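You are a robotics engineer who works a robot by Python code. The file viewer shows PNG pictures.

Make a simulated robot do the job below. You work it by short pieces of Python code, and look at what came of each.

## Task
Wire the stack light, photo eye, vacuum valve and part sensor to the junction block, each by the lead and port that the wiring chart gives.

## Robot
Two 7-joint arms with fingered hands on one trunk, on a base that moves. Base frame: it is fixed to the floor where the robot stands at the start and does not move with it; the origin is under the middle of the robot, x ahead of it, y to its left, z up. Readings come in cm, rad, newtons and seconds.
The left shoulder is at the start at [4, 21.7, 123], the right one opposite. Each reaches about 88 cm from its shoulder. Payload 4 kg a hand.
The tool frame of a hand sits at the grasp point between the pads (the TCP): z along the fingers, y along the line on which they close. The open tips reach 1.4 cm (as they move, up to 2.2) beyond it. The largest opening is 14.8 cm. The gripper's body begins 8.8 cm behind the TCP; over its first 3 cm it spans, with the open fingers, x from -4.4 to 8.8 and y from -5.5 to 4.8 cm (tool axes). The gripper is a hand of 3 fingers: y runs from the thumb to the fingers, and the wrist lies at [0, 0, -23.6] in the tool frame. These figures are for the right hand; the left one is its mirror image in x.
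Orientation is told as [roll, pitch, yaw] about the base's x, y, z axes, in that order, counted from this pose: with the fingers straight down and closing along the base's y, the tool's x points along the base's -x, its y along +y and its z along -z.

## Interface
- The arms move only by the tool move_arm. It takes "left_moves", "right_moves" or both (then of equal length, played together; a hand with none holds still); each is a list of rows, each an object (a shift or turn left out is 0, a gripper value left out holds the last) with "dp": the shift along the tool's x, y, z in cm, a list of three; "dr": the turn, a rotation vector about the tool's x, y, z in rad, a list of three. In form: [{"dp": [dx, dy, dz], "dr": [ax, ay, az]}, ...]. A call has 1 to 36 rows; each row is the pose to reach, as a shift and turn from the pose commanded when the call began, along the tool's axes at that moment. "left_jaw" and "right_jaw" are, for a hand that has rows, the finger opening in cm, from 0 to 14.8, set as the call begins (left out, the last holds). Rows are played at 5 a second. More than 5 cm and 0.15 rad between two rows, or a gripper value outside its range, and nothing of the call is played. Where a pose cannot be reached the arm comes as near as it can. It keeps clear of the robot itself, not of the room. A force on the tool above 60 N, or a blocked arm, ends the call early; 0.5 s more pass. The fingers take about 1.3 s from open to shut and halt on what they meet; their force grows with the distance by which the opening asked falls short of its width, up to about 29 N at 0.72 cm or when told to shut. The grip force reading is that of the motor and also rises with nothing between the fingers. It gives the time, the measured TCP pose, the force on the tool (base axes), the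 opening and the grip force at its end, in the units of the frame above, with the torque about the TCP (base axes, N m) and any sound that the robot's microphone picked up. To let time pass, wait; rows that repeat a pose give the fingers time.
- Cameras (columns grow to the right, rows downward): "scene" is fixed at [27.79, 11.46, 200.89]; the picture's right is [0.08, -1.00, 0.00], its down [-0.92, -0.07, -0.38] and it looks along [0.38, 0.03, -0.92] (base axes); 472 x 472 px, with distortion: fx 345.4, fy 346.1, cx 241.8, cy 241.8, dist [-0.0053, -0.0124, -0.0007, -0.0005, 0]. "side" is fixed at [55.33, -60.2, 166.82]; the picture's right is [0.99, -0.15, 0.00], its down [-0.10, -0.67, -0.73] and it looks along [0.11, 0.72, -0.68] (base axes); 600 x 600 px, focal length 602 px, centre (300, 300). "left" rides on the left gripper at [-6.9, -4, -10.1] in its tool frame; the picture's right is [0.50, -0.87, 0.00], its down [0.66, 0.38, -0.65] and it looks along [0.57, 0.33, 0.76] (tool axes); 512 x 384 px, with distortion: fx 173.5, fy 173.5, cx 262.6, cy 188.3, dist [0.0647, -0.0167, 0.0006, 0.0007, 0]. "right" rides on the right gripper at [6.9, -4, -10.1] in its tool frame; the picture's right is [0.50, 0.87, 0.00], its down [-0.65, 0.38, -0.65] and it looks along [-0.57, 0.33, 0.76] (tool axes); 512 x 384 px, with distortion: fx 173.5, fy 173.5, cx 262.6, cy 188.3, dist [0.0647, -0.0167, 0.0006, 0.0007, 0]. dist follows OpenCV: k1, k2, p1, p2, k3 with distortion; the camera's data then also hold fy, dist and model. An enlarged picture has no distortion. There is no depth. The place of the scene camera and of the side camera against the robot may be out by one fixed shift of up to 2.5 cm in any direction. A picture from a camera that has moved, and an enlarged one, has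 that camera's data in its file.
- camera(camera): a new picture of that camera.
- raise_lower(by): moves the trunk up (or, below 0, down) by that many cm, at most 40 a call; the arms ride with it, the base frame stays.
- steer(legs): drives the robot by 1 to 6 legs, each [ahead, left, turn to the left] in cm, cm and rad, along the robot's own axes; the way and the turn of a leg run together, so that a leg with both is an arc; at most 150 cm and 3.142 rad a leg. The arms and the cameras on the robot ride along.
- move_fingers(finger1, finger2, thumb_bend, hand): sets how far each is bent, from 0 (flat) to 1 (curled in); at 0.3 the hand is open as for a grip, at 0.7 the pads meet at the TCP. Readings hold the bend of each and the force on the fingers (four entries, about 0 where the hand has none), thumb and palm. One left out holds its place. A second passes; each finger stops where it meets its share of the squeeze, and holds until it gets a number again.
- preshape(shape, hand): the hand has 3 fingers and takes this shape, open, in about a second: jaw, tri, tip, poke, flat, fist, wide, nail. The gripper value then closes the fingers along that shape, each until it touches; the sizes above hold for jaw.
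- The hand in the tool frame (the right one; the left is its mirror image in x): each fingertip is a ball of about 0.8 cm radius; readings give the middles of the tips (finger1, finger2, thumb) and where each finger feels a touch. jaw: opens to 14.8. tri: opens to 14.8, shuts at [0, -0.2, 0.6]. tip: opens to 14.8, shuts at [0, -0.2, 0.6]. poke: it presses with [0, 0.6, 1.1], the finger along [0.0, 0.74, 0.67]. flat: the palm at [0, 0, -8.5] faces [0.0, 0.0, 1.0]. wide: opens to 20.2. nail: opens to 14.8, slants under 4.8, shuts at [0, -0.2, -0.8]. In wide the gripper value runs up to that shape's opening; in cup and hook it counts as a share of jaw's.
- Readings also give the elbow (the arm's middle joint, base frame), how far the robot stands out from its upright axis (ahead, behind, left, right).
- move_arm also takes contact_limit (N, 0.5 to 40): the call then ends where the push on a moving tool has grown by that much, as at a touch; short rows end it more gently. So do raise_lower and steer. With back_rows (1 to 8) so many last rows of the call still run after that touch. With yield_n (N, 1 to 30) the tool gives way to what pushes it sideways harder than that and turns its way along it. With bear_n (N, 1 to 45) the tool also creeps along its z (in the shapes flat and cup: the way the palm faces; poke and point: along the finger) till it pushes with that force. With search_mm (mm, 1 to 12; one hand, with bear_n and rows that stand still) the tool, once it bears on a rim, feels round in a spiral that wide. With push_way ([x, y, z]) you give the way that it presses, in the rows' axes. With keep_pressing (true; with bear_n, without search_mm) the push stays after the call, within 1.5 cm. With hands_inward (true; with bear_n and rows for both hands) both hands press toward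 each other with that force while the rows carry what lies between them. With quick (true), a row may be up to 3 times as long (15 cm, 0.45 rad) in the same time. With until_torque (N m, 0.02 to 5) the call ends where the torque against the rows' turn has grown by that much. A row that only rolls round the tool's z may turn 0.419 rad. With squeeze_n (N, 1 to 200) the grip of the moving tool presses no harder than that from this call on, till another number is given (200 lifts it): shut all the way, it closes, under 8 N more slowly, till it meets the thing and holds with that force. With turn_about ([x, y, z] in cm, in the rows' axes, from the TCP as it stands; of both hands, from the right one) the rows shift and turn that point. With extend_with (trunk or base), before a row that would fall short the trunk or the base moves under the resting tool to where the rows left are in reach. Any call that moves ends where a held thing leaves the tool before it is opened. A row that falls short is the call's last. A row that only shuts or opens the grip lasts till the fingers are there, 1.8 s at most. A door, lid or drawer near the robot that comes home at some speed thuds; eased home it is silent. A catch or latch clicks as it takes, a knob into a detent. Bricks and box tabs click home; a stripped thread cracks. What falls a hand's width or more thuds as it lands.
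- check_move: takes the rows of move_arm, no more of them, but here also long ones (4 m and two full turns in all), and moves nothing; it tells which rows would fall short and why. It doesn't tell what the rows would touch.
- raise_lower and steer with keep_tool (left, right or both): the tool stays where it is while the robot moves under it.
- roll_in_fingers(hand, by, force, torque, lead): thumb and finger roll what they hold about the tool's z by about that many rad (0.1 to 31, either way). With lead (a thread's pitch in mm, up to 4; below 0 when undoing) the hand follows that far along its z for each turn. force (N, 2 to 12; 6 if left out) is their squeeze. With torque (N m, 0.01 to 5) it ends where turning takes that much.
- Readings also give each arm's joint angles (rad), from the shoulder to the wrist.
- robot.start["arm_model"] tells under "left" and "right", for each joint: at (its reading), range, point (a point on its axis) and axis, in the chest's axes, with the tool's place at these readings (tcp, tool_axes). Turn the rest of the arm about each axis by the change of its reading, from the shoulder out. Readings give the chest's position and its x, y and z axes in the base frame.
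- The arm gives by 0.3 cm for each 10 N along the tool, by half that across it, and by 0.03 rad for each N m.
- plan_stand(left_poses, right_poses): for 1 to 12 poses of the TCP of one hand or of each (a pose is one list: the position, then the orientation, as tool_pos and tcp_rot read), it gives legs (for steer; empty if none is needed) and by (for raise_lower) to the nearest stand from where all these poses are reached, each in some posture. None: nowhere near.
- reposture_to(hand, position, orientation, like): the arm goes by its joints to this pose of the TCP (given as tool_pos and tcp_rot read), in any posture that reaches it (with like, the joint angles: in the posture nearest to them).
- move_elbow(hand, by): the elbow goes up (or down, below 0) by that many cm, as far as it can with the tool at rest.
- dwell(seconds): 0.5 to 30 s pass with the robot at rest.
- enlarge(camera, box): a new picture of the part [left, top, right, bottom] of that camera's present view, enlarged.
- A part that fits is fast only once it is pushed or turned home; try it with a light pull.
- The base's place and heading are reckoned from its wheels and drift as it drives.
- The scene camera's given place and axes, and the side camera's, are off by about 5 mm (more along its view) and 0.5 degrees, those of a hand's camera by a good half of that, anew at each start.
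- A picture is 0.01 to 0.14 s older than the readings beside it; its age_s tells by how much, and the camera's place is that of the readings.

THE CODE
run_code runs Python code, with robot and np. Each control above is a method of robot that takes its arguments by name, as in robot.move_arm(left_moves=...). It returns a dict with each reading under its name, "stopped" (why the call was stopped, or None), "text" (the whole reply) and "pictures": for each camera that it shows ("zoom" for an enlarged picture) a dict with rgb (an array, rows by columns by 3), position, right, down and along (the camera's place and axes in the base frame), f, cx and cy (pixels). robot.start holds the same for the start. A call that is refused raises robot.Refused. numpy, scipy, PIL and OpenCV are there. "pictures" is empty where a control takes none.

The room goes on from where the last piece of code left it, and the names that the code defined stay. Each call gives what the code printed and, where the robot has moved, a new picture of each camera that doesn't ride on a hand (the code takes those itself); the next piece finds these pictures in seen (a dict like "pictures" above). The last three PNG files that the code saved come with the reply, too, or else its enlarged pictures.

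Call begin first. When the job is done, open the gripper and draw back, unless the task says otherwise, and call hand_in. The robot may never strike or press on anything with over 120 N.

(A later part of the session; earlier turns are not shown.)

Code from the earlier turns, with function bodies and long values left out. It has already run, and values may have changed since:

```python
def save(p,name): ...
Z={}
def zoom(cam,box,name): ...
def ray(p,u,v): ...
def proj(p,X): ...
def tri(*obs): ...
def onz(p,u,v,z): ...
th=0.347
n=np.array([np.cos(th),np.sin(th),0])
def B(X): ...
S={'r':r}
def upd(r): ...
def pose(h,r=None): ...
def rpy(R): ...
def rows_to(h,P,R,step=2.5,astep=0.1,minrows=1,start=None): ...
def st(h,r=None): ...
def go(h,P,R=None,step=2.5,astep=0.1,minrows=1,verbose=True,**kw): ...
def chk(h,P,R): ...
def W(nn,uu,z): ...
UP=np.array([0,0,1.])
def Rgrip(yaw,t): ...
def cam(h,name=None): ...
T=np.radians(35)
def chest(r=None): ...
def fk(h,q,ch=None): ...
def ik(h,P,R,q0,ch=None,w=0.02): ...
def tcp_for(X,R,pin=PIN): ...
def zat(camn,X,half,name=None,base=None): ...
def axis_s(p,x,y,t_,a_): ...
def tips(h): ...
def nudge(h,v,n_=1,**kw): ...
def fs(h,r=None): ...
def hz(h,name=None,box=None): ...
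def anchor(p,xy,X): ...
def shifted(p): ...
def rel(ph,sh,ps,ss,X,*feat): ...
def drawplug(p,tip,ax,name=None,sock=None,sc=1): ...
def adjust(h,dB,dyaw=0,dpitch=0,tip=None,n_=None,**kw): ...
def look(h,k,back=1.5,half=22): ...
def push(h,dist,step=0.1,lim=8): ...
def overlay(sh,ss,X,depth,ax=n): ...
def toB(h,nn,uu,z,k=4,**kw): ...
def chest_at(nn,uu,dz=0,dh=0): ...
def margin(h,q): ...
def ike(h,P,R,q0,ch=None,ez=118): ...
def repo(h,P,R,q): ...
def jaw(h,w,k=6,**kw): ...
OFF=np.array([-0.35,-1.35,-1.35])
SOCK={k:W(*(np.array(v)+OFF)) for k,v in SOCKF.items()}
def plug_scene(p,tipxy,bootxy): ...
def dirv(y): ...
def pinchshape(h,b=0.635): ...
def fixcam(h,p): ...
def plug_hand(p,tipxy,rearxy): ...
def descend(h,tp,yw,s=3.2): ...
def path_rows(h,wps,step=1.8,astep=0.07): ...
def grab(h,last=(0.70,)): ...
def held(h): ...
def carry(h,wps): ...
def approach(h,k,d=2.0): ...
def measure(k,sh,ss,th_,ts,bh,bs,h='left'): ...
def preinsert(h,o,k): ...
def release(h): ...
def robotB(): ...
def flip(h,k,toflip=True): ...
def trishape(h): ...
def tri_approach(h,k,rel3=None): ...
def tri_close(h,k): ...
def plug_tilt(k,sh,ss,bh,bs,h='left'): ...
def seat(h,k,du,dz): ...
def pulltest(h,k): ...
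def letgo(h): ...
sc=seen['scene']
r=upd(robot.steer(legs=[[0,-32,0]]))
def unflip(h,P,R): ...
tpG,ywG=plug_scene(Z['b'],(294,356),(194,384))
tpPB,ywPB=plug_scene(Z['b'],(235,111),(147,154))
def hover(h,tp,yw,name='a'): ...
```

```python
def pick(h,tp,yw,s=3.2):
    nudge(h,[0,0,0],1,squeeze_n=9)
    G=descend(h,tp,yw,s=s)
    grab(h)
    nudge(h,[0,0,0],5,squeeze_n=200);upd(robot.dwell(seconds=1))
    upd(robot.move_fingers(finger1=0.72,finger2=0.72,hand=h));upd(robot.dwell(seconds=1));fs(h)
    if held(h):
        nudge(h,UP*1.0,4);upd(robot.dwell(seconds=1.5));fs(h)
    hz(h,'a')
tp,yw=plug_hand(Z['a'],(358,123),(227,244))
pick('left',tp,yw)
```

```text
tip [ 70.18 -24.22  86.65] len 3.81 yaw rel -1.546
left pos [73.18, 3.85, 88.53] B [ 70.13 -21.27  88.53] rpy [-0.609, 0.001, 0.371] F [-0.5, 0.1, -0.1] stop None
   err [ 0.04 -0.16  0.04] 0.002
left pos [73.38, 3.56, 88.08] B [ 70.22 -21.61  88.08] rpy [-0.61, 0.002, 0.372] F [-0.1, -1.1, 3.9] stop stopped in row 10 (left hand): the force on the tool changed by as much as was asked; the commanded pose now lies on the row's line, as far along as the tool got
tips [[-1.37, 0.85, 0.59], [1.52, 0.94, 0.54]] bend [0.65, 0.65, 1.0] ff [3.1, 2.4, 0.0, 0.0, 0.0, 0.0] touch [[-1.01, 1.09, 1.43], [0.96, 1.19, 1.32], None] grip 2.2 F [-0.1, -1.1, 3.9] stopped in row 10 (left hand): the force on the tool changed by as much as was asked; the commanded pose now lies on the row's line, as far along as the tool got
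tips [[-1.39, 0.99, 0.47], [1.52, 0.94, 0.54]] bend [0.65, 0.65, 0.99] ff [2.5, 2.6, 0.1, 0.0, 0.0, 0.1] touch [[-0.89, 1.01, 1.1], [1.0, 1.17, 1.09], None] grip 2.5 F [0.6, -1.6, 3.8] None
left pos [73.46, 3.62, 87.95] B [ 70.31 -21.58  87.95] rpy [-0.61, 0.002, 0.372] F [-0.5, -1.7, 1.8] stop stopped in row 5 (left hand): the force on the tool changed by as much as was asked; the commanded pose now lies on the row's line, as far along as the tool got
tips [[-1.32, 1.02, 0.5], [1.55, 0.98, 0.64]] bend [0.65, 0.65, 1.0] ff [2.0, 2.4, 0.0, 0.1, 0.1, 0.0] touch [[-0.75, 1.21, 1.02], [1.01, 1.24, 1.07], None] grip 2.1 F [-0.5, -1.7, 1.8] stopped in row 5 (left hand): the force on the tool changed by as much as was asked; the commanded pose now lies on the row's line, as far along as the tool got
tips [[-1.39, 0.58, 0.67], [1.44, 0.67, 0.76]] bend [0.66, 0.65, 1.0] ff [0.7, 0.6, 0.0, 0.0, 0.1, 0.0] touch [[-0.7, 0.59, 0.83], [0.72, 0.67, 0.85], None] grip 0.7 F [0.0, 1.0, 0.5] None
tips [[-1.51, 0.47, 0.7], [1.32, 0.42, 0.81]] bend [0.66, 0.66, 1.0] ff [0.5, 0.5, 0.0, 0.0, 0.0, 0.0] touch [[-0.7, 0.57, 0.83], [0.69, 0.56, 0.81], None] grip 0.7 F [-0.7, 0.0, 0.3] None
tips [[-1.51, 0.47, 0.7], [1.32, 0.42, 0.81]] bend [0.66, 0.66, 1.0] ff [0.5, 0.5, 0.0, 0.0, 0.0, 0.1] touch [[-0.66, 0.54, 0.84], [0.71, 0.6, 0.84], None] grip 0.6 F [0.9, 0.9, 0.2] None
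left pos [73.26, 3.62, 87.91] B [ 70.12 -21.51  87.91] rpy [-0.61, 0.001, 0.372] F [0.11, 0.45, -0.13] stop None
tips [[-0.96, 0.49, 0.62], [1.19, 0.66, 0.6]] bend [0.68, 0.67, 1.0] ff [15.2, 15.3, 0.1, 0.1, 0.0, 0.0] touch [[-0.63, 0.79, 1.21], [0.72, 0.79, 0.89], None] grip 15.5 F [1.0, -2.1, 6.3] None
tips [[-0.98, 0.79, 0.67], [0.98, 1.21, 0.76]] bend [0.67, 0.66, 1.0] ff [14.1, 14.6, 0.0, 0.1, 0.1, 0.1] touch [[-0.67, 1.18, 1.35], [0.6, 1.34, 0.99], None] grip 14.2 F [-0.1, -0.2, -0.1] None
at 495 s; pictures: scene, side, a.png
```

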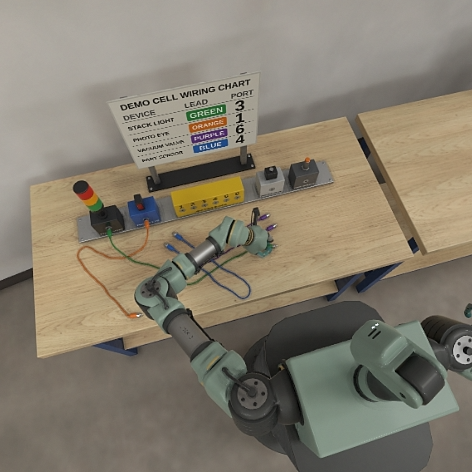

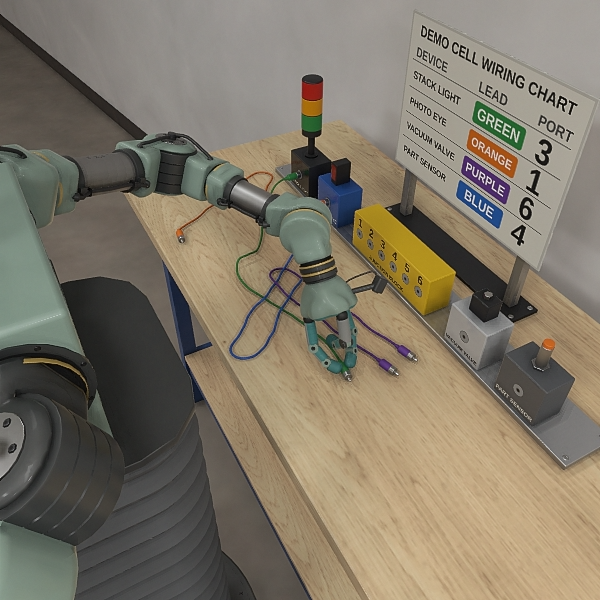

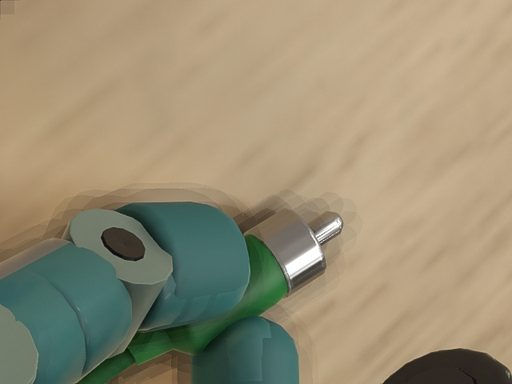

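```python
nudge('left',-UP*1.2,8,contact_limit=2);st('left')
upd(robot.move_fingers(finger1=0.64,finger2=0.64,hand='left'));fs('left')
nudge('left',UP*0.7,2)
Z['a']=fixcam('left',hz('left','a',[190,120,310,210]))
```

```text
left pos [73.35, 3.7, 88.58] B [ 70.24 -21.47  88.58] rpy [-0.61, 0.004, 0.374] F [-0.7, -0.7, 1.5] stop stopped in row 5 (left hand): the force on the tool changed by as much as was asked; the commanded pose now lies on the row's line, as far along as the tool got
tips [[-1.66, 1.01, 0.63], [1.6, 1.01, 0.61]] bend [0.64, 0.64, 1.0] ff [0.0, 0.1, 0.0, 0.0, 0.0, 0.1] touch None grip 0.1 F [-0.4, -0.5, -1.6] None
at 499 s; pictures: scene, side, a.png
```

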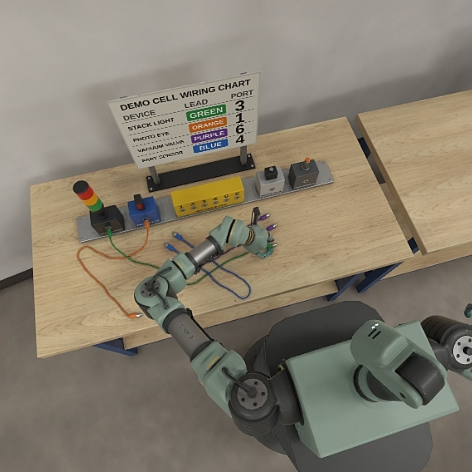

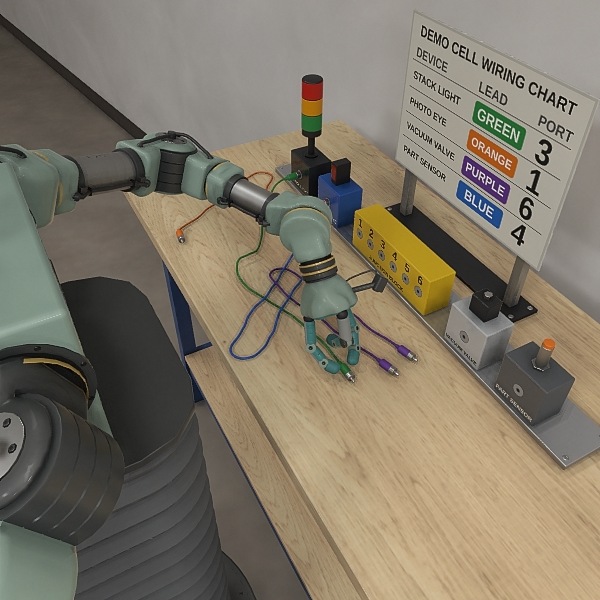

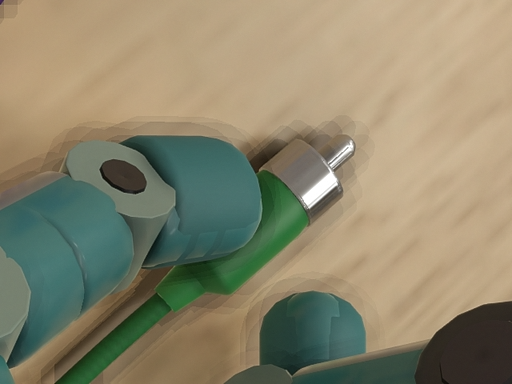

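```python
tp,yw=plug_hand(Z['a'],(347,145),(168,298))
def grab2(h,cap=16):
    nudge(h,[0,0,0],1,squeeze_n=9)
    upd(robot.move_fingers(finger1=0.652,finger2=0.652,hand=h))
    nudge(h,-UP*1.6,16,contact_limit=3.5);st(h)
    upd(robot.move_fingers(finger1=0.70,finger2=0.70,hand=h));upd(robot.dwell(seconds=1.2));fs(h)
    nudge(h,-UP*0.5,10,contact_limit=2.5);upd(robot.dwell(seconds=0.7));st(h);fs(h)
    nudge(h,[0,0,0],1,squeeze_n=cap)
    for b_ in (0.71,0.72,0.715,0.72):
        upd(robot.move_fingers(finger1=b_,finger2=b_,hand=h));upd(robot.dwell(seconds=1));fs(h)
        if min(S['r'][h+'_finger forces'][:2])>5.5: break
    st(h)
    if held(h):
        nudge(h,UP*1.2,4);upd(robot.dwell(seconds=1.5));fs(h)
    hz(h,'a')
R=Rgrip(yw,T);G=tp-3.2*dirv(yw)
go('left',tcp_for(G+UP*0.9,R),R,step=0.3,contact_limit=3)
grab2('left')
```

```text
tip [ 70.33 -24.17  86.65] len 4.77 yaw rel -1.59
left pos [73.47, 3.93, 88.5] B [ 70.43 -21.29  88.5 ] rpy [-0.616, 0.006, 0.332] F [0.8, -0.6, -0.1] stop None
   err [-0.01 -0.1   0.07] 0.009
left pos [73.47, 3.96, 88.03] B [ 70.44 -21.26  88.03] rpy [-0.617, 0.004, 0.33] F [-0.3, -0.7, 4.8] stop stopped in row 12 (left hand): the force on the tool changed by as much as was asked; the commanded pose now lies on the row's line, as far along as the tool got
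tips [[-1.42, 0.47, 0.61], [1.43, 0.57, 0.73]] bend [0.66, 0.65, 1.0] ff [2.4, 2.6, 0.1, 0.0, 0.0, 0.1] touch [[-0.87, 0.69, 1.14], [1.04, 0.79, 1.33], None] grip 3.1 F [-0.3, 1.7, 3.1] None
left pos [73.52, 3.93, 87.76] B [ 70.47 -21.31  87.76] rpy [-0.615, 0.008, 0.333] F [0.3, -0.15, 1.7] stop None
tips [[-1.37, 0.6, 0.64], [1.48, 0.66, 0.73]] bend [0.66, 0.65, 1.0] ff [1.8, 1.7, 0.0, 0.0, 0.1, 0.0] touch [[-0.79, 0.74, 1.2], [1.02, 0.76, 1.05], None] grip 1.2 F [1.0, -1.0, 1.7] None
tips [[-1.29, 0.43, 0.75], [1.34, 0.53, 0.74]] bend [0.66, 0.66, 1.0] ff [4.8, 5.4, 0.1, 0.0, 0.1, 0.1] touch [[-0.64, 0.53, 0.75], [0.86, 0.57, 0.82], None] grip 4.9 F [0.0, 0.2, 0.7] None
tips [[-1.2, 0.37, 0.73], [1.31, 0.41, 0.76]] bend [0.67, 0.66, 1.0] ff [6.8, 6.9, 0.0, 0.0, 0.0, 0.0] touch [[-0.67, 0.4, 0.82], [0.74, 0.53, 0.81], None] grip 7.3 F [-0.2, -0.2, 0.7] None
left pos [73.52, 3.94, 87.7] B [ 70.48 -21.3   87.7 ] rpy [-0.617, 0.009, 0.333] F [-0.05, -0.22, 0.23] stop None
tips [[-1.2, 0.37, 0.73], [1.31, 0.41, 0.76]] bend [0.67, 0.66, 1.0] ff [6.9, 6.7, 0.0, 0.1, 0.0, 0.0] touch [[-0.7, 0.37, 0.63], [0.87, 0.51, 0.83], None] grip 7.2 F [0.1, 0.0, -0.9] None
at 515 s; pictures: scene, side, a.png
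```

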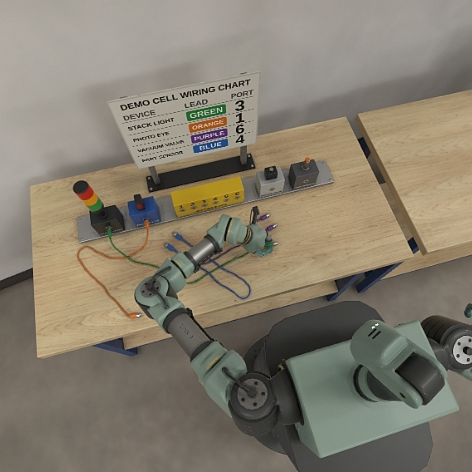

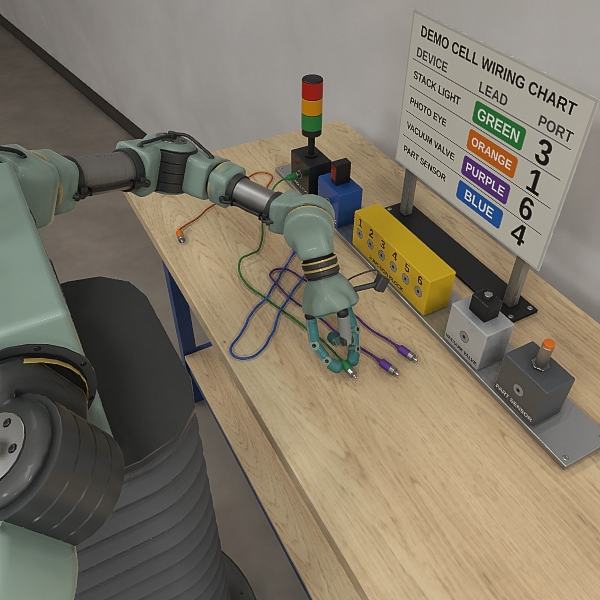

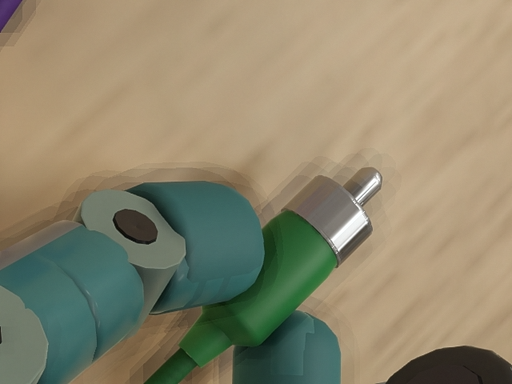

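```python
carry('left',[(W(71,-20.5,94),pose('left')[1]),(W(77,-9,95),Rgrip(th-0.7,T))])
r=upd(robot.move_elbow(hand='left',by=8));print(r['left_joint angles'])
approach('left','p3')
```

```text
left pos [73.64, 4.87, 93.97] B [ 70.91 -20.46  93.97] rpy [-0.616, 0.007, 0.332] F [-0.3, 0.1, -0.4] stop None
   err [ 0.1  -0.    0.03] 0.002
tips [[-1.2, 0.37, 0.73], [1.31, 0.41, 0.76]] bend [0.67, 0.66, 1.0] ff [6.7, 6.7, 0.0, 0.0, 0.0, 0.0] touch [[-0.68, 0.41, 0.73], [0.77, 0.5, 0.81], None] grip 6.8 F [-0.3, 0.1, -0.4] None
left pos [75.49, 17.71, 95.02] B [77.01 -9.02 95.02] rpy [-0.613, -0.002, 1.218] F [-0.2, -0.4, 0.4] stop None
   err [-0.02  0.01 -0.02] 0.003
tips [[-1.15, 0.28, 0.73], [1.31, 0.41, 0.76]] bend [0.67, 0.66, 1.0] ff [6.7, 6.4, 0.0, 0.0, 0.1, 0.0] touch [[-0.75, 0.39, 0.7], [0.82, 0.5, 0.86], None] grip 6.0 F [-0.2, -0.4, 0.4] None
[1.52, 0.798, -1.829, 1.916, -2.302, 0.899, 0.389]
left pos [78.27, 25.23, 93.45] B [82.19 -2.89 93.45] rpy [-0.573, 0.001, 1.919] F [-0.4, -0.8, -0.1] stop None
   err [-0.1  -0.12 -0.02] 0.003
tips [[-1.17, 0.32, 0.63], [1.32, 0.51, 0.72]] bend [0.68, 0.66, 1.0] ff [6.5, 6.1, 0.1, 0.1, 0.0, 0.0] touch [[-0.67, 0.42, 0.71], [0.82, 0.47, 0.95], None] grip 6.0 F [-0.4, -0.8, -0.1] None
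left pos [80.47, 25.85, 92.4] B [84.46 -3.06 92.4 ] rpy [-0.571, -0.003, 1.917] F [-0.5, 1.4, -0.3] stop None
   err [0.05 0.11 0.03] 0.003
tips [[-1.17, 0.32, 0.63], [1.32, 0.51, 0.72]] bend [0.68, 0.66, 1.0] ff [6.5, 6.0, 0.1, 0.0, 0.0, 0.1] touch [[-0.59, 0.37, 0.68], [0.73, 0.46, 0.89], None] grip 5.8 F [-0.5, 1.4, -0.3] None
[1.459, 0.656, -1.78, 1.681, -2.604, 1.257, 0.911]
at 527 s; pictures: scene, side, a.png, b.png
```

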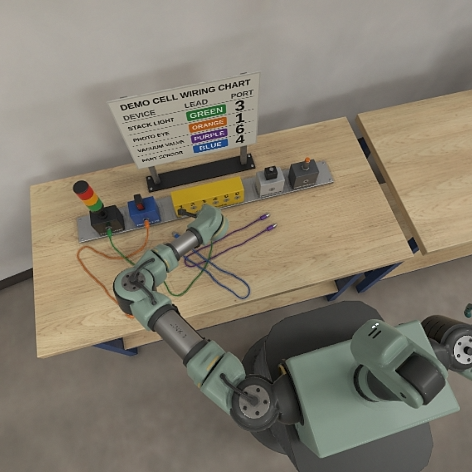

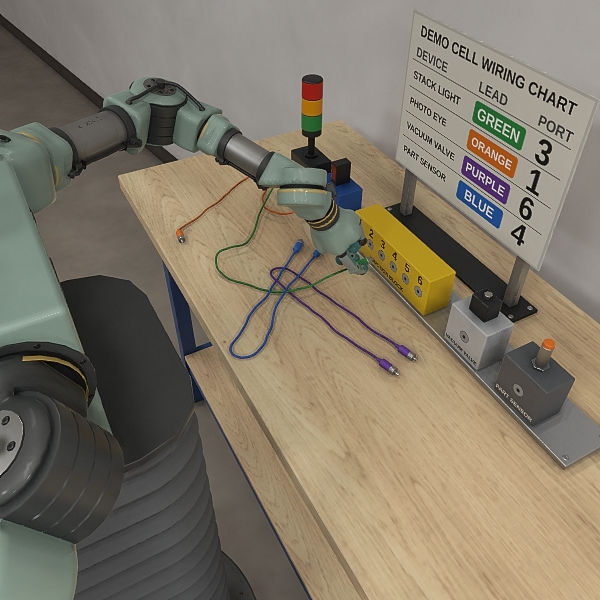

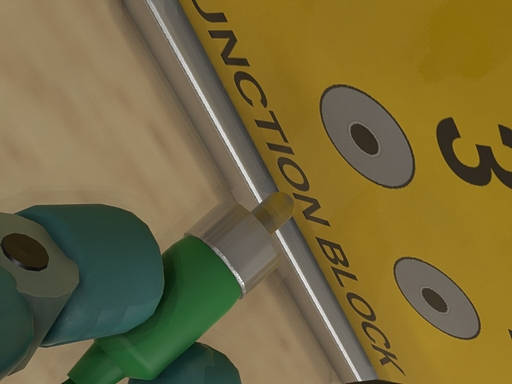

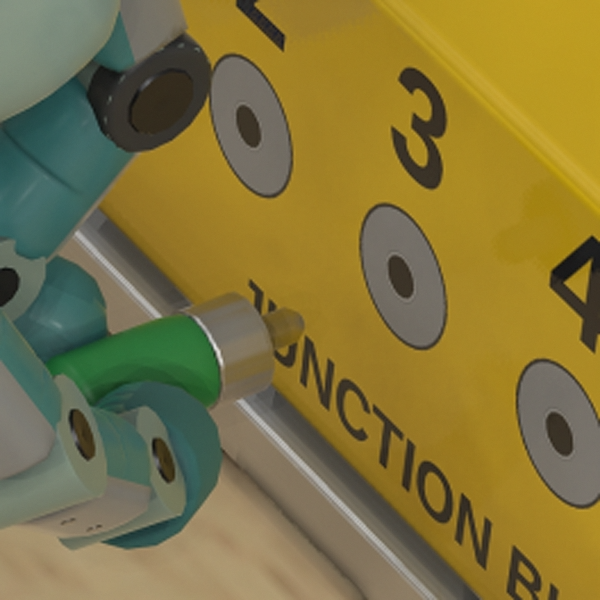

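```python
o,ya,pi_=measure('p3',(364,139),(402,276),(281,204),(289,325),(214,267),(200,359))
adjust('left',(-1.0-o[0],-o[1],-o[2]),-0.8*ya,-0.8*(pi_+0.02));st('left')
look('left','p3')
```

```text
hand cam shift [-0.04  0.04 -0.05]
rel [-1.88  0.04 -0.2 ] [0.02, 0.02]
rel [-3.47 -0.01 -0.2 ] [0.02, 0.02]
len 1.59 yaw 0.033 pitch -0.001
left pos [81.48, 26.16, 92.76] B [85.52 -3.11 92.76] rpy [-0.555, 0.003, 1.89] F [0.1, 0.2, 0.7] stop None
at 527 s; pictures: scene, side, d.png, a.png, b.png
```

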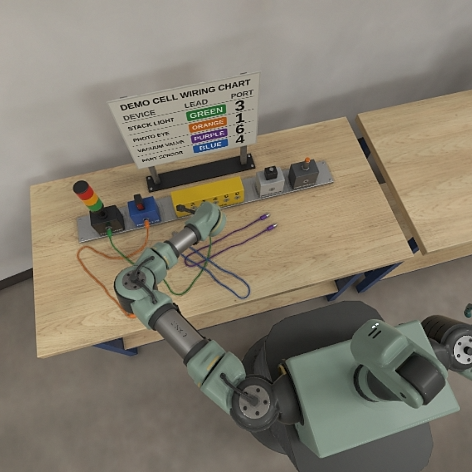

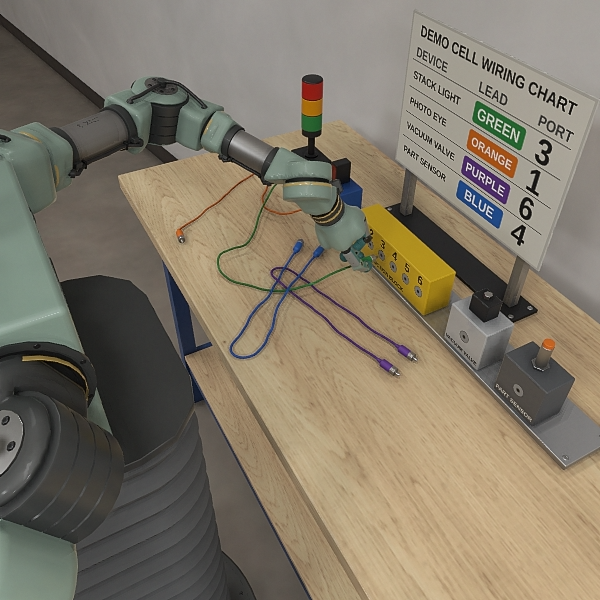

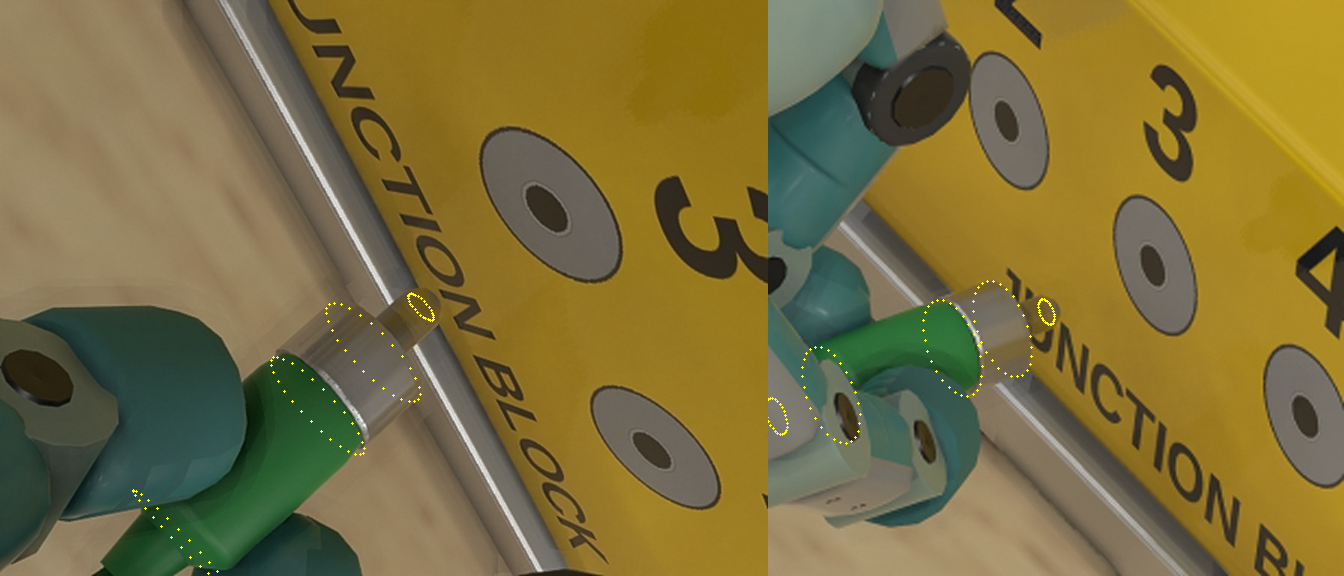

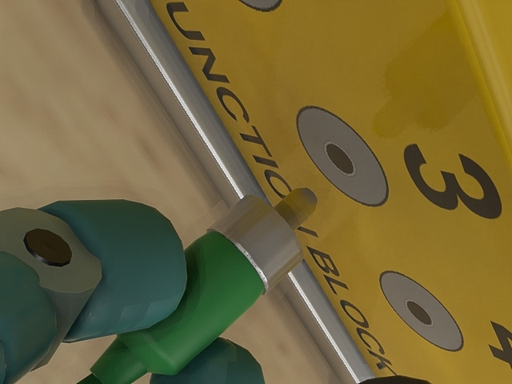

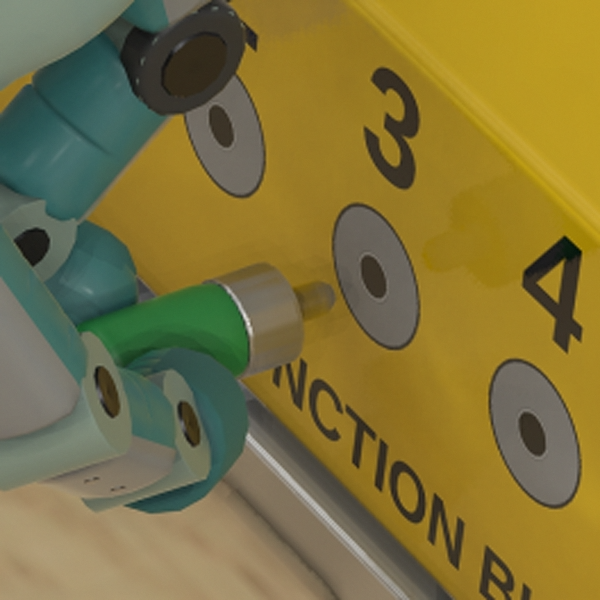

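```python
o,ya,pi_=measure('p3',(339,158),(375,276),(304,200),(319,298),(238,260),(229,327))
preinsert('left',o,'p3')
```

```text
hand cam shift [ 0.04  0.06 -0.02]
rel [-1.01 -0.09  0.06] [0.02, 0.02]
rel [-2.57 -0.06  0.08] [0.02, 0.02]
len 1.56 yaw -0.018 pitch -0.015
push 0.35 TCP [86.09 -2.9  92.74] F [-0.15  0.36 -0.71] ff [6.4, 5.9] tips [[-1.17, 0.32, 0.63], [1.32, 0.51, 0.72]]  []
push 0.35 TCP [86.48 -2.99 92.7 ] F [-2.94  0.43  0.29] ff [6.8, 6.5] tips [[-1.2, 0.43, 0.63], [1.32, 0.51, 0.72]]  []
push 0.25 TCP [86.51 -3.   92.62] F [-4.15  0.45 -0.17] ff [7.1, 6.6] tips [[-1.2, 0.42, 0.73], [1.27, 0.52, 0.67]]  []
push 0.25 TCP [86.9  -2.99 92.56] F [-6.82  0.91 -0.37] ff [7.5, 6.9] tips [[-1.16, 0.52, 0.67], [1.38, 0.72, 0.77]]  []
at 535 s; pictures: scene, side, d.png, a.png, b.png
```

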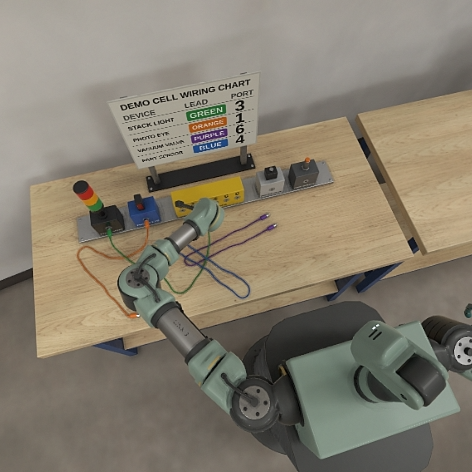

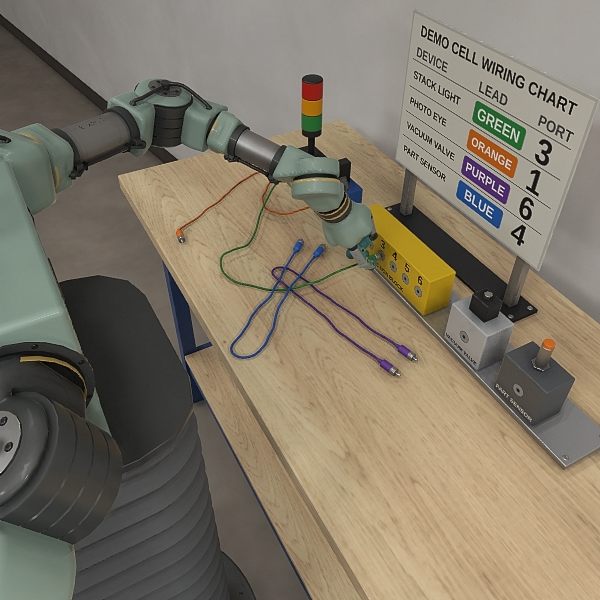

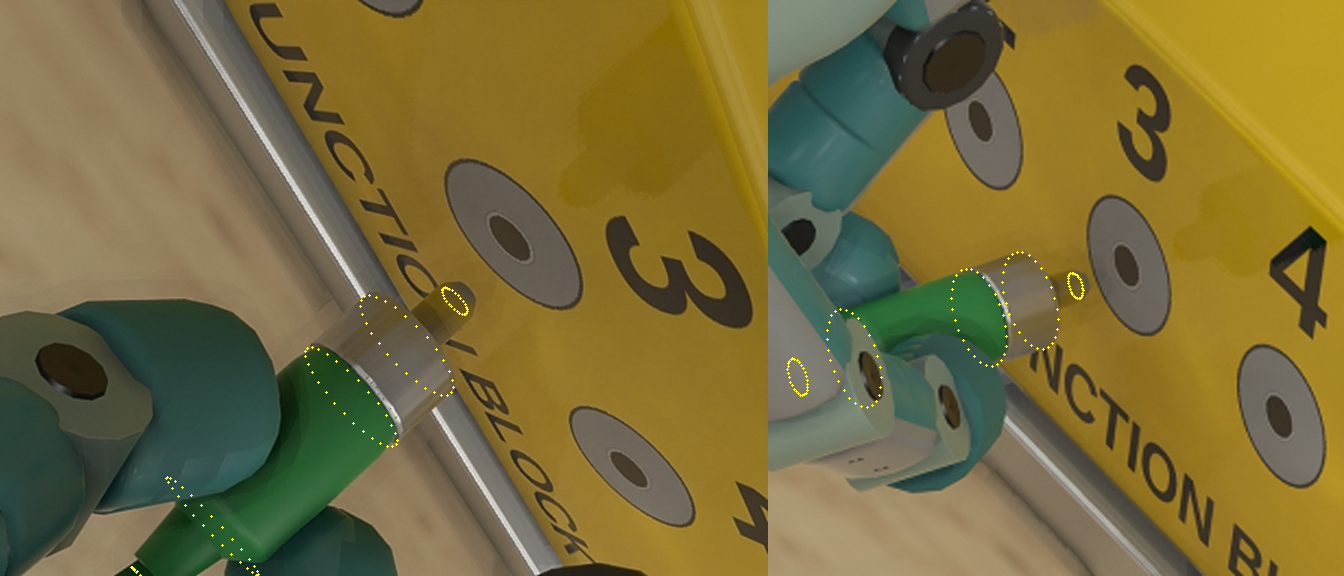

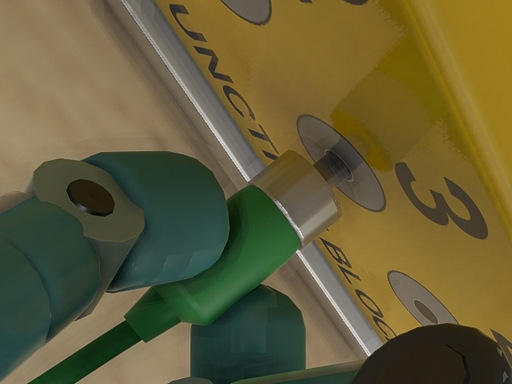

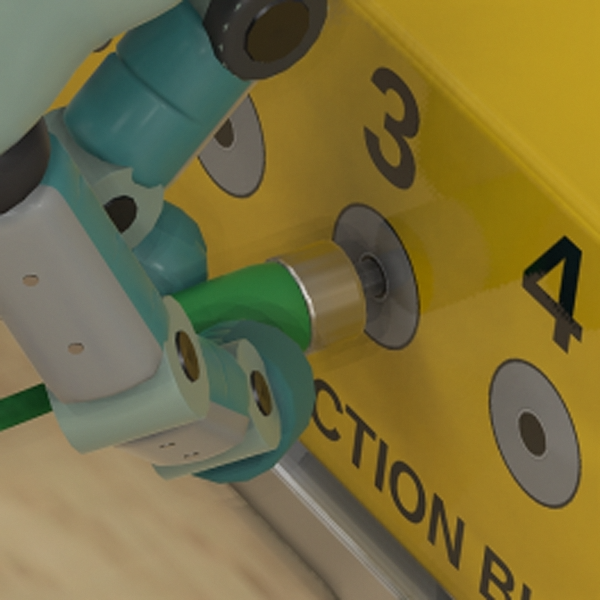

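```python
release('left')
P_,R_,q=flip('left','p3');trishape('left');repo('left',P_,R_,q)
zoom('side',[210,210,400,400],'c')
REL3=np.array([-3.42,-0.2,0.05])
tri_approach('left','p3')
```

```text
push 0.15 TCP [86.98 -2.92 92.72] F [-7.76  0.2   0.02] ff [7.4, 7.2] tips [[-1.15, 0.6, 0.7], [1.17, 0.71, 0.76]]  []
left pos [82.64, 26.8, 92.59] B [86.83 -2.9  92.59] rpy [-0.556, 0.003, 1.892] F [0.63, -0.47, -0.23] stop None
tips [[-1.66, 0.96, 0.59], [1.58, 0.9, 0.56]] bend [0.64, 0.64, 1.0] ff [0.1, 0.1, 0.0, 0.0, 0.1, 0.0] touch None grip 0.1 F [0.7, 0.0, -0.8] None
left pos [81.65, 26.47, 96.68] B [85.79 -2.88 96.68] rpy [-0.556, 0.003, 1.892] F [0.4, -0.2, 0.9] stop None
left pos [68.77, 21.65, 110.04] B [ 72.03  -3.03 110.04] rpy [-0.743, -0.01, 1.915] F [-0.1, 0.3, -0.3] stop None
   err [-0.05  0.04 -0.04] 0.013
[ 1.55  0.86 -1.42  2.36  1.54 -1.95 -1.06] 0.0 [ 50.85  24.32 124.12]
left pos [68.74, 21.78, 110.03] B [ 72.05  -2.9  110.03] rpy [-0.749, 0.002, 1.918] F [-0.3, 0.0, -0.3] stop None
[1.546, 0.866, -1.421, 2.374, 1.545, -1.955, -1.047] [ 50.82  24.68 124.15]
left pos [81.96, 26.51, 91.47] B [86.09 -2.94 91.47] rpy [-1.298, -0.001, 1.917] F [0.5, 0.0, -1.1] stop None
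   err [ 0.13 -0.19  0.11] 0.007
tips [[-1.96, 1.16, 0.62], [1.92, 1.26, 0.56]] bend [0.62, 0.62, 0.62] ff [0.0, 0.1, 0.1, 0.1, 0.1, 0.1] touch None grip 0.3 F [0.5, 0.0, -1.1] None
[1.297, 0.632, -2.072, 1.759, 0.093, -1.422, -0.632] [ 54.68  18.35 114.09]
at 563 s; pictures: scene, side, c.png, a.png, b.png
```

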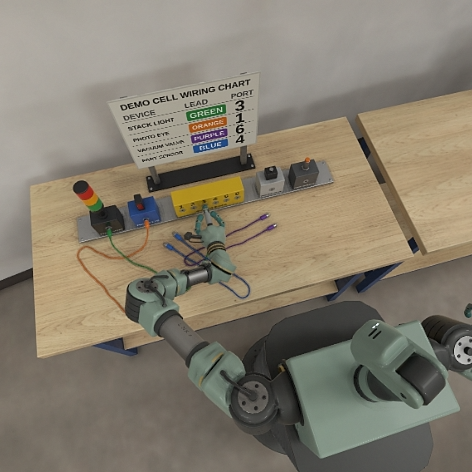

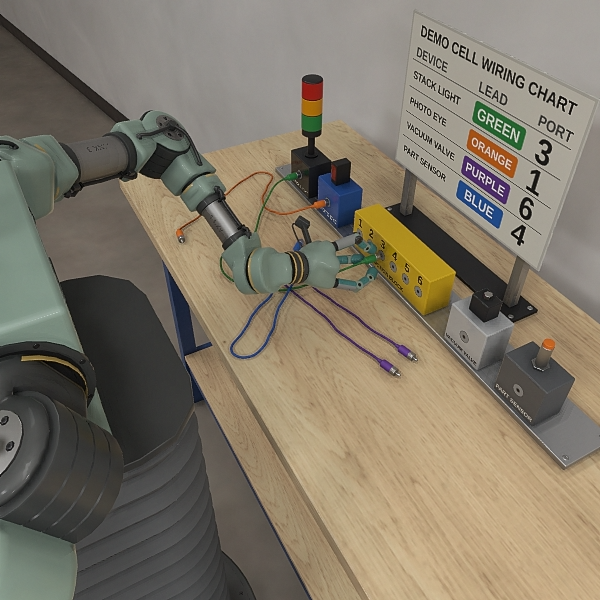

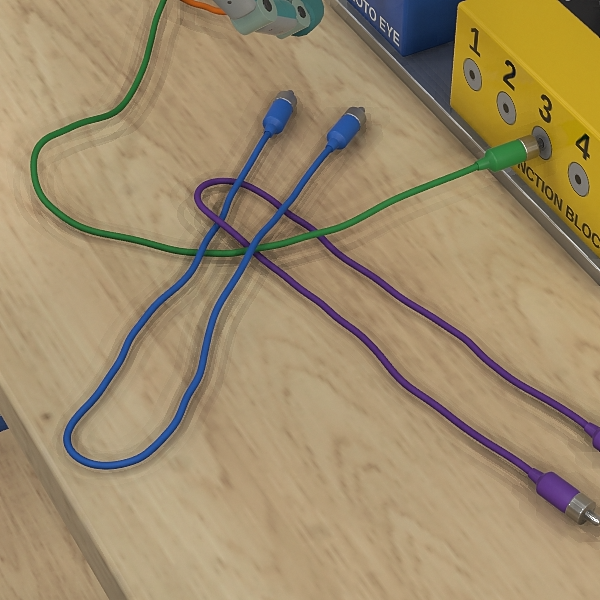

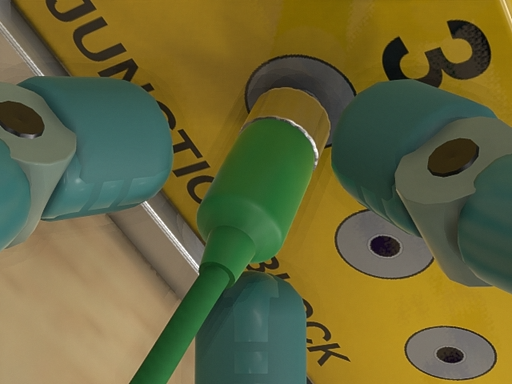

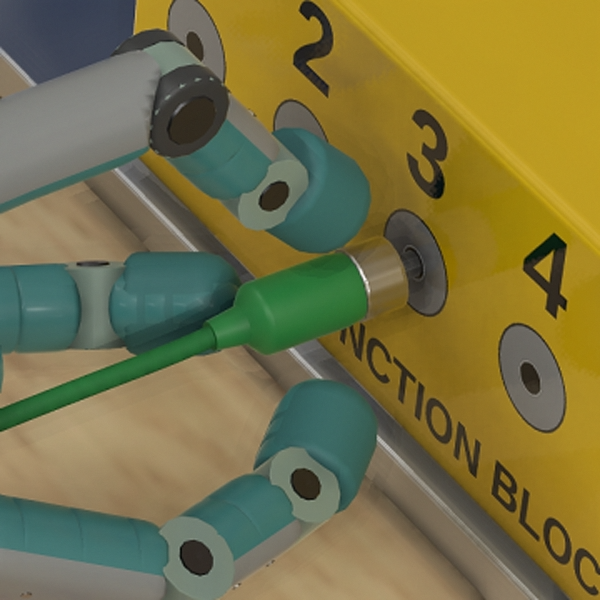

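```python
def centre_tri(k,sh,ss,bh,bs,h='left'):
    ph=fixcam(h,Z['a'])
    out,A,Bc=rel(ph,sh,Z['b'],ss,SOCK[k],(bh,bs))
    d=B(out[0]);k_=3.2/abs(d[0])
    g=B(SOCK[k]-(A['position']-ph['position']))+d*k_
    p=B(pose(h)[0]);e=np.array([0,g[1]-0.25-p[1],g[2]+0.3-p[2]]);print('off axis',d[1:]*k_,'move',e)
    nudge(h,W(*e),2)
    return d[1]*k_,d[2]*k_
du,dz=centre_tri('p3',(300,100),(415,262),(214,270),(211,336))
tri_close('left','p3')
```

```text
hand cam shift [ 0.05 -0.13  0.23]
rel [-4.48  0.34 -0.35] [0.02, 0.02]
off axis [ 0.24 -0.25] move [ 0.    0.09 -0.12]
tips [[-1.2, 0.72, 0.58], [1.15, 0.71, 0.56]] bend [0.67, 0.67, 0.66] ff [4.2, 5.7, 0.0, 0.0, 6.3, 0.1] touch [[-0.7, 0.44, 0.42], [0.65, 0.46, 0.55], [0.02, -0.85, 0.79]] grip 6.1 F [1.4, -1.1, 1.6] None
left pos [82.05, 26.53, 91.55] B [86.18 -2.95 91.55] rpy [-1.298, 0.003, 1.918] F [0.75, -0.23, 0.72] stop None
at 567 s; pictures: scene, side, a.png, b.png
```

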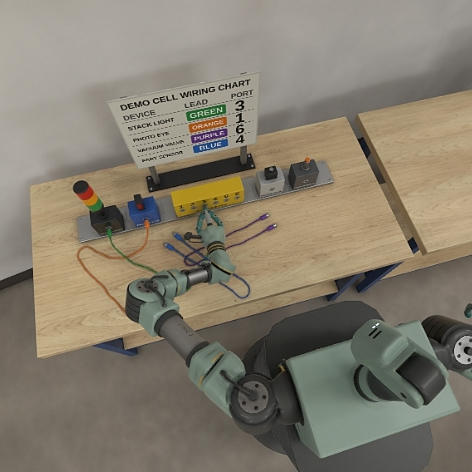

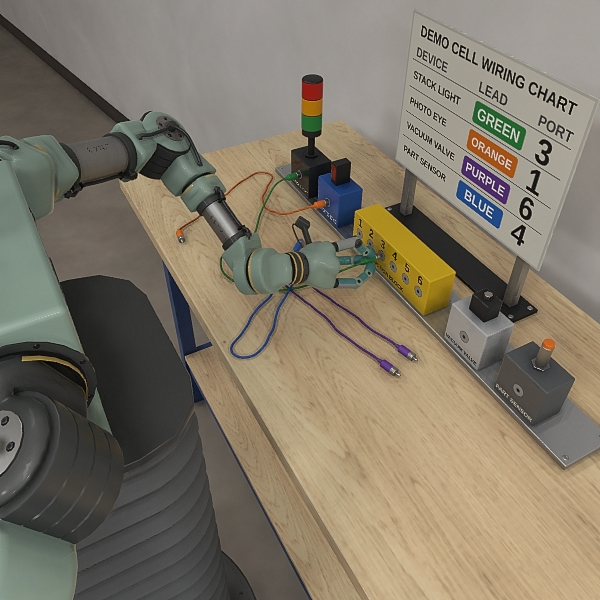

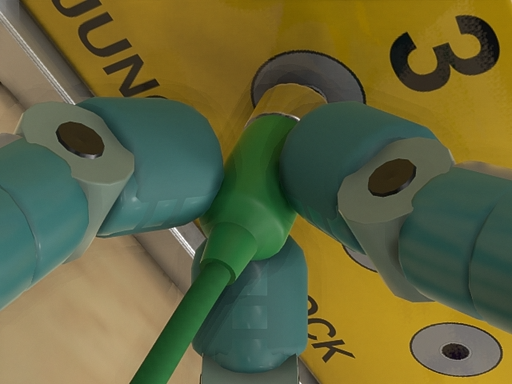

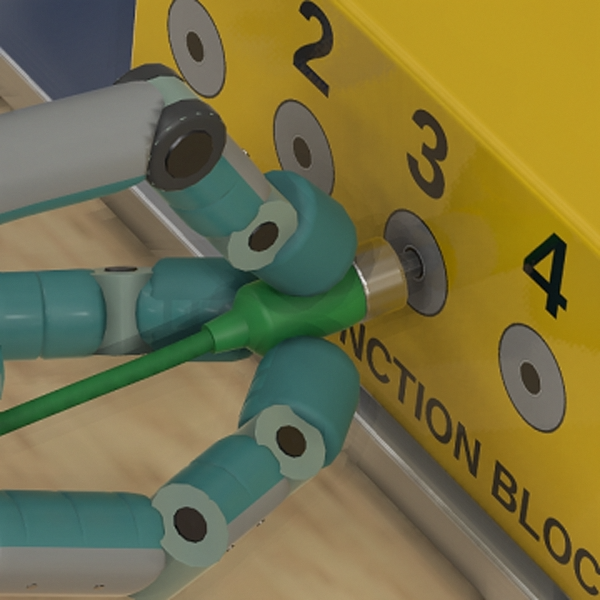

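```python
du,dz=plug_tilt('p3',(307,95),(415,262),(217,269),(210,339))
if seat('left','p3',du,dz-0.08): pulltest('left','p3')
```

```text
hand cam shift [-0.03 -0.13  0.08]
rel [-4.52  0.33 -0.43] [0.0, 0.0]
grip point off axis 0.23543317344258466 -0.301582657182008
tips [[-1.15, 0.8, 0.46], [0.92, 0.69, 0.58]] bend [0.67, 0.68, 0.67] ff [25.2, 25.1, 0.0, 0.0, 25.1, 0.1] touch [[-0.82, 0.47, 0.4], [0.5, 0.54, 0.51], [-0.12, -0.66, 0.62]] grip 29.0 F [2.7, 1.1, 0.2] None
left pos [82.2, 26.3, 91.84] B [86.24 -3.22 91.84] rpy [-1.296, 0.001, 1.917] F [1.85, 0.51, -0.09] stop None
push 0.25 TCP [86.29 -3.23 91.82] F [-1.76 -0.48  0.82] ff [26.5, 26.4] tips [[-1.1, 0.95, 0.53], [0.94, 0.81, 0.58]]  []
push 0.25 TCP [86.3  -3.12 91.8 ] F [-6.32 -0.24  0.59] ff [27.6, 27.8] tips [[-1.1, 0.95, 0.53], [0.86, 0.8, 0.51]]  []
push 0.25 TCP [86.33 -3.34 91.6 ] F [-9.53  0.01  0.96] ff [28.3, 28.0] tips [[-1.1, 0.95, 0.53], [0.86, 0.8, 0.51]]  []
push 0.25 TCP [86.55 -3.17 91.74] F [-12.14   0.4    2.09] ff [28.6, 28.1] tips [[-1.1, 0.95, 0.53], [0.86, 0.8, 0.51]]  []
push 0.25 TCP [86.89 -3.16 91.68] F [-10.32  -0.16   1.74] ff [27.6, 28.0] tips [[-1.1, 0.95, 0.53], [0.86, 0.8, 0.51]]  ['heard: snap']
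push 0.25 TCP [86.95 -3.13 91.76] F [-12.68  -0.04   1.87] ff [28.2, 27.6] tips [[-1.1, 0.95, 0.53], [0.86, 0.8, 0.51]]  []
push 0.25 TCP [87.   -3.14 91.76] F [-17.31  -0.31   2.96] ff [29.4, 28.4] tips [[-1.1, 0.95, 0.53], [0.86, 0.8, 0.51]]  []
SNAP True
push -0.5 TCP [86.95 -3.13 91.76] F [-10.44  -1.01   2.06] ff [28.9, 27.1] tips [[-1.1, 0.95, 0.53], [0.86, 0.8, 0.51]]  []
push -0.5 TCP [86.79 -3.12 91.86] F [ 0.2  -2.68  0.13] ff [27.3, 26.8] tips [[-1.09, 0.85, 0.47], [0.91, 0.71, 0.56]]  []
push -0.214937728671479 TCP [86.77 -3.1  91.87] F [ 2.97 -3.01  0.22] ff [27.0, 26.1] tips [[-1.09, 0.85, 0.47], [0.91, 0.71, 0.56]]  []
push -0.15 TCP [86.76 -3.1  91.75] F [ 7.29 -2.49 -0.49] ff [26.8, 25.0] tips [[-1.09, 0.85, 0.47], [0.91, 0.71, 0.56]]  []
push 0.7 TCP [86.76 -3.17 91.74] F [-5.23 -1.05  1.8 ] ff [27.9, 25.0] tips [[-1.09, 0.85, 0.47], [0.86, 0.74, 0.45]]  []
push -0.2115113803269659 TCP [86.76 -3.18 91.74] F [-2.96 -1.11  1.53] ff [27.9, 24.8] tips [[-1.09, 0.85, 0.47], [0.86, 0.74, 0.45]]  []
at 592 s; pictures: scene, side, a.png, b.png
```

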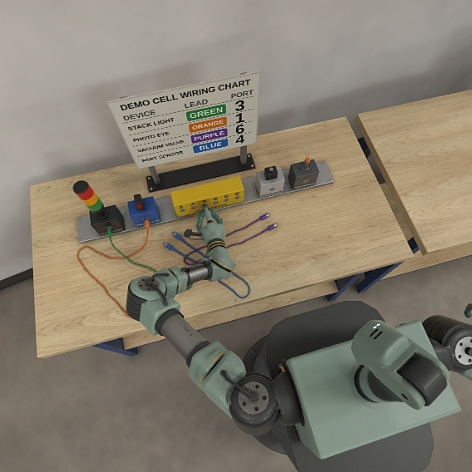

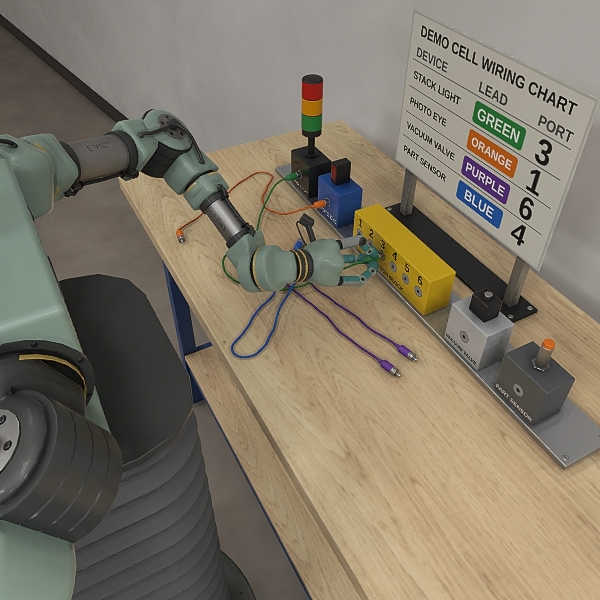

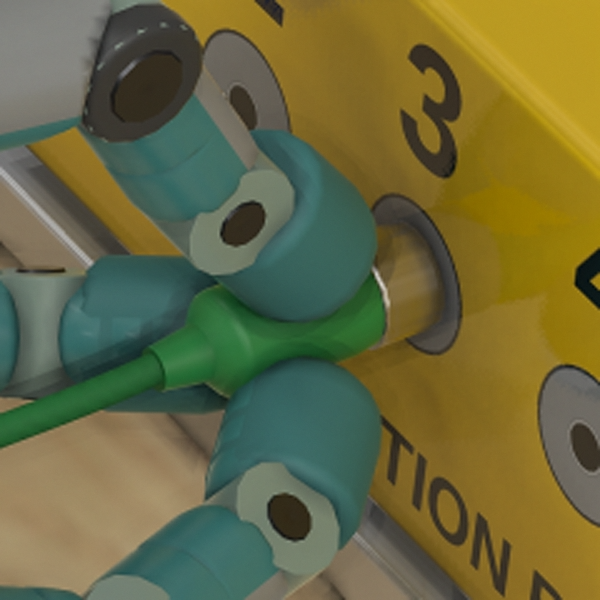

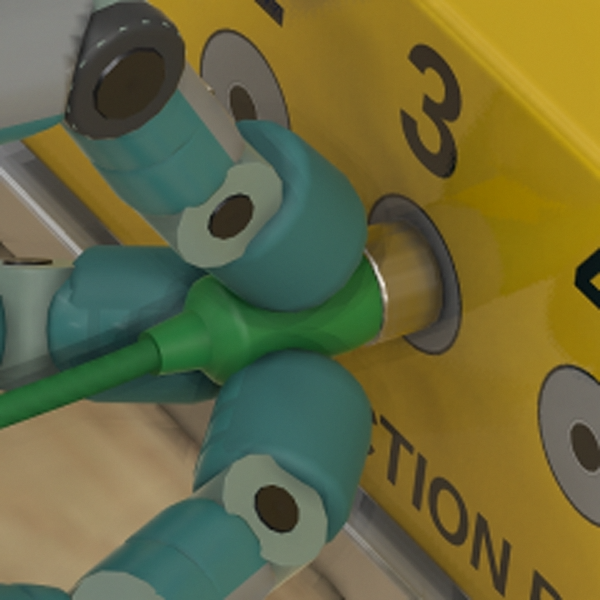

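```python
letgo('left')
go('left',W(70,-6,110),Rgrip(th,0.75))
zat('side',SOCK['p3']-2*n-W(*OFF),20,'c')
pinchshape('left',0.64)
unflip('left',W(68,-10,111),Rgrip(th-1.1,T))
hover('left',tpPB,ywPB)
```

```text
left pos [82.02, 26.31, 96.82] B [86.08 -3.15 96.82] rpy [-1.297, 0.002, 1.918] F [0.5, -0.6, -0.6] stop None
left pos [67.71, 18.12, 109.83] B [ 69.84  -5.99 109.83] rpy [-0.75, -0.002, 1.909] F [0.0, 1.1, -1.1] stop None
   err [0.16 0.04 0.17] 0.009
[[-1.75, 1.05, 0.58], [1.67, 0.92, 0.56], [-0.05, 2.8, -3.9]]
[ 1.54  0.93 -1.31  2.11 -1.91  1.39 -0.31] 0.0 [ 48.92  26.01 124.09]
left pos [67.36, 13.67, 110.91] B [ 67.99 -10.05 110.91] rpy [-0.608, 0.0, 0.815] F [-0.7, -1.1, -0.7] stop None
[1.55, 0.934, -1.307, 2.128, -1.908, 1.395, -0.295] [ 48.89  26.29 124.1 ]
left pos [82.87, 9.65, 92.2] B [ 81.21 -19.11  92.2 ] rpy [-0.616, 0.003, 0.575] F [0.8, 1.5, -0.1] stop None
   err [-0.1  -0.1  -0.03] 0.008
[1.258, 0.48, -1.417, 1.34, -1.815, 1.154, -0.929] [ 57.19  12.89 113.82]
at 613 s; pictures: scene, side, c.png, a.png
```

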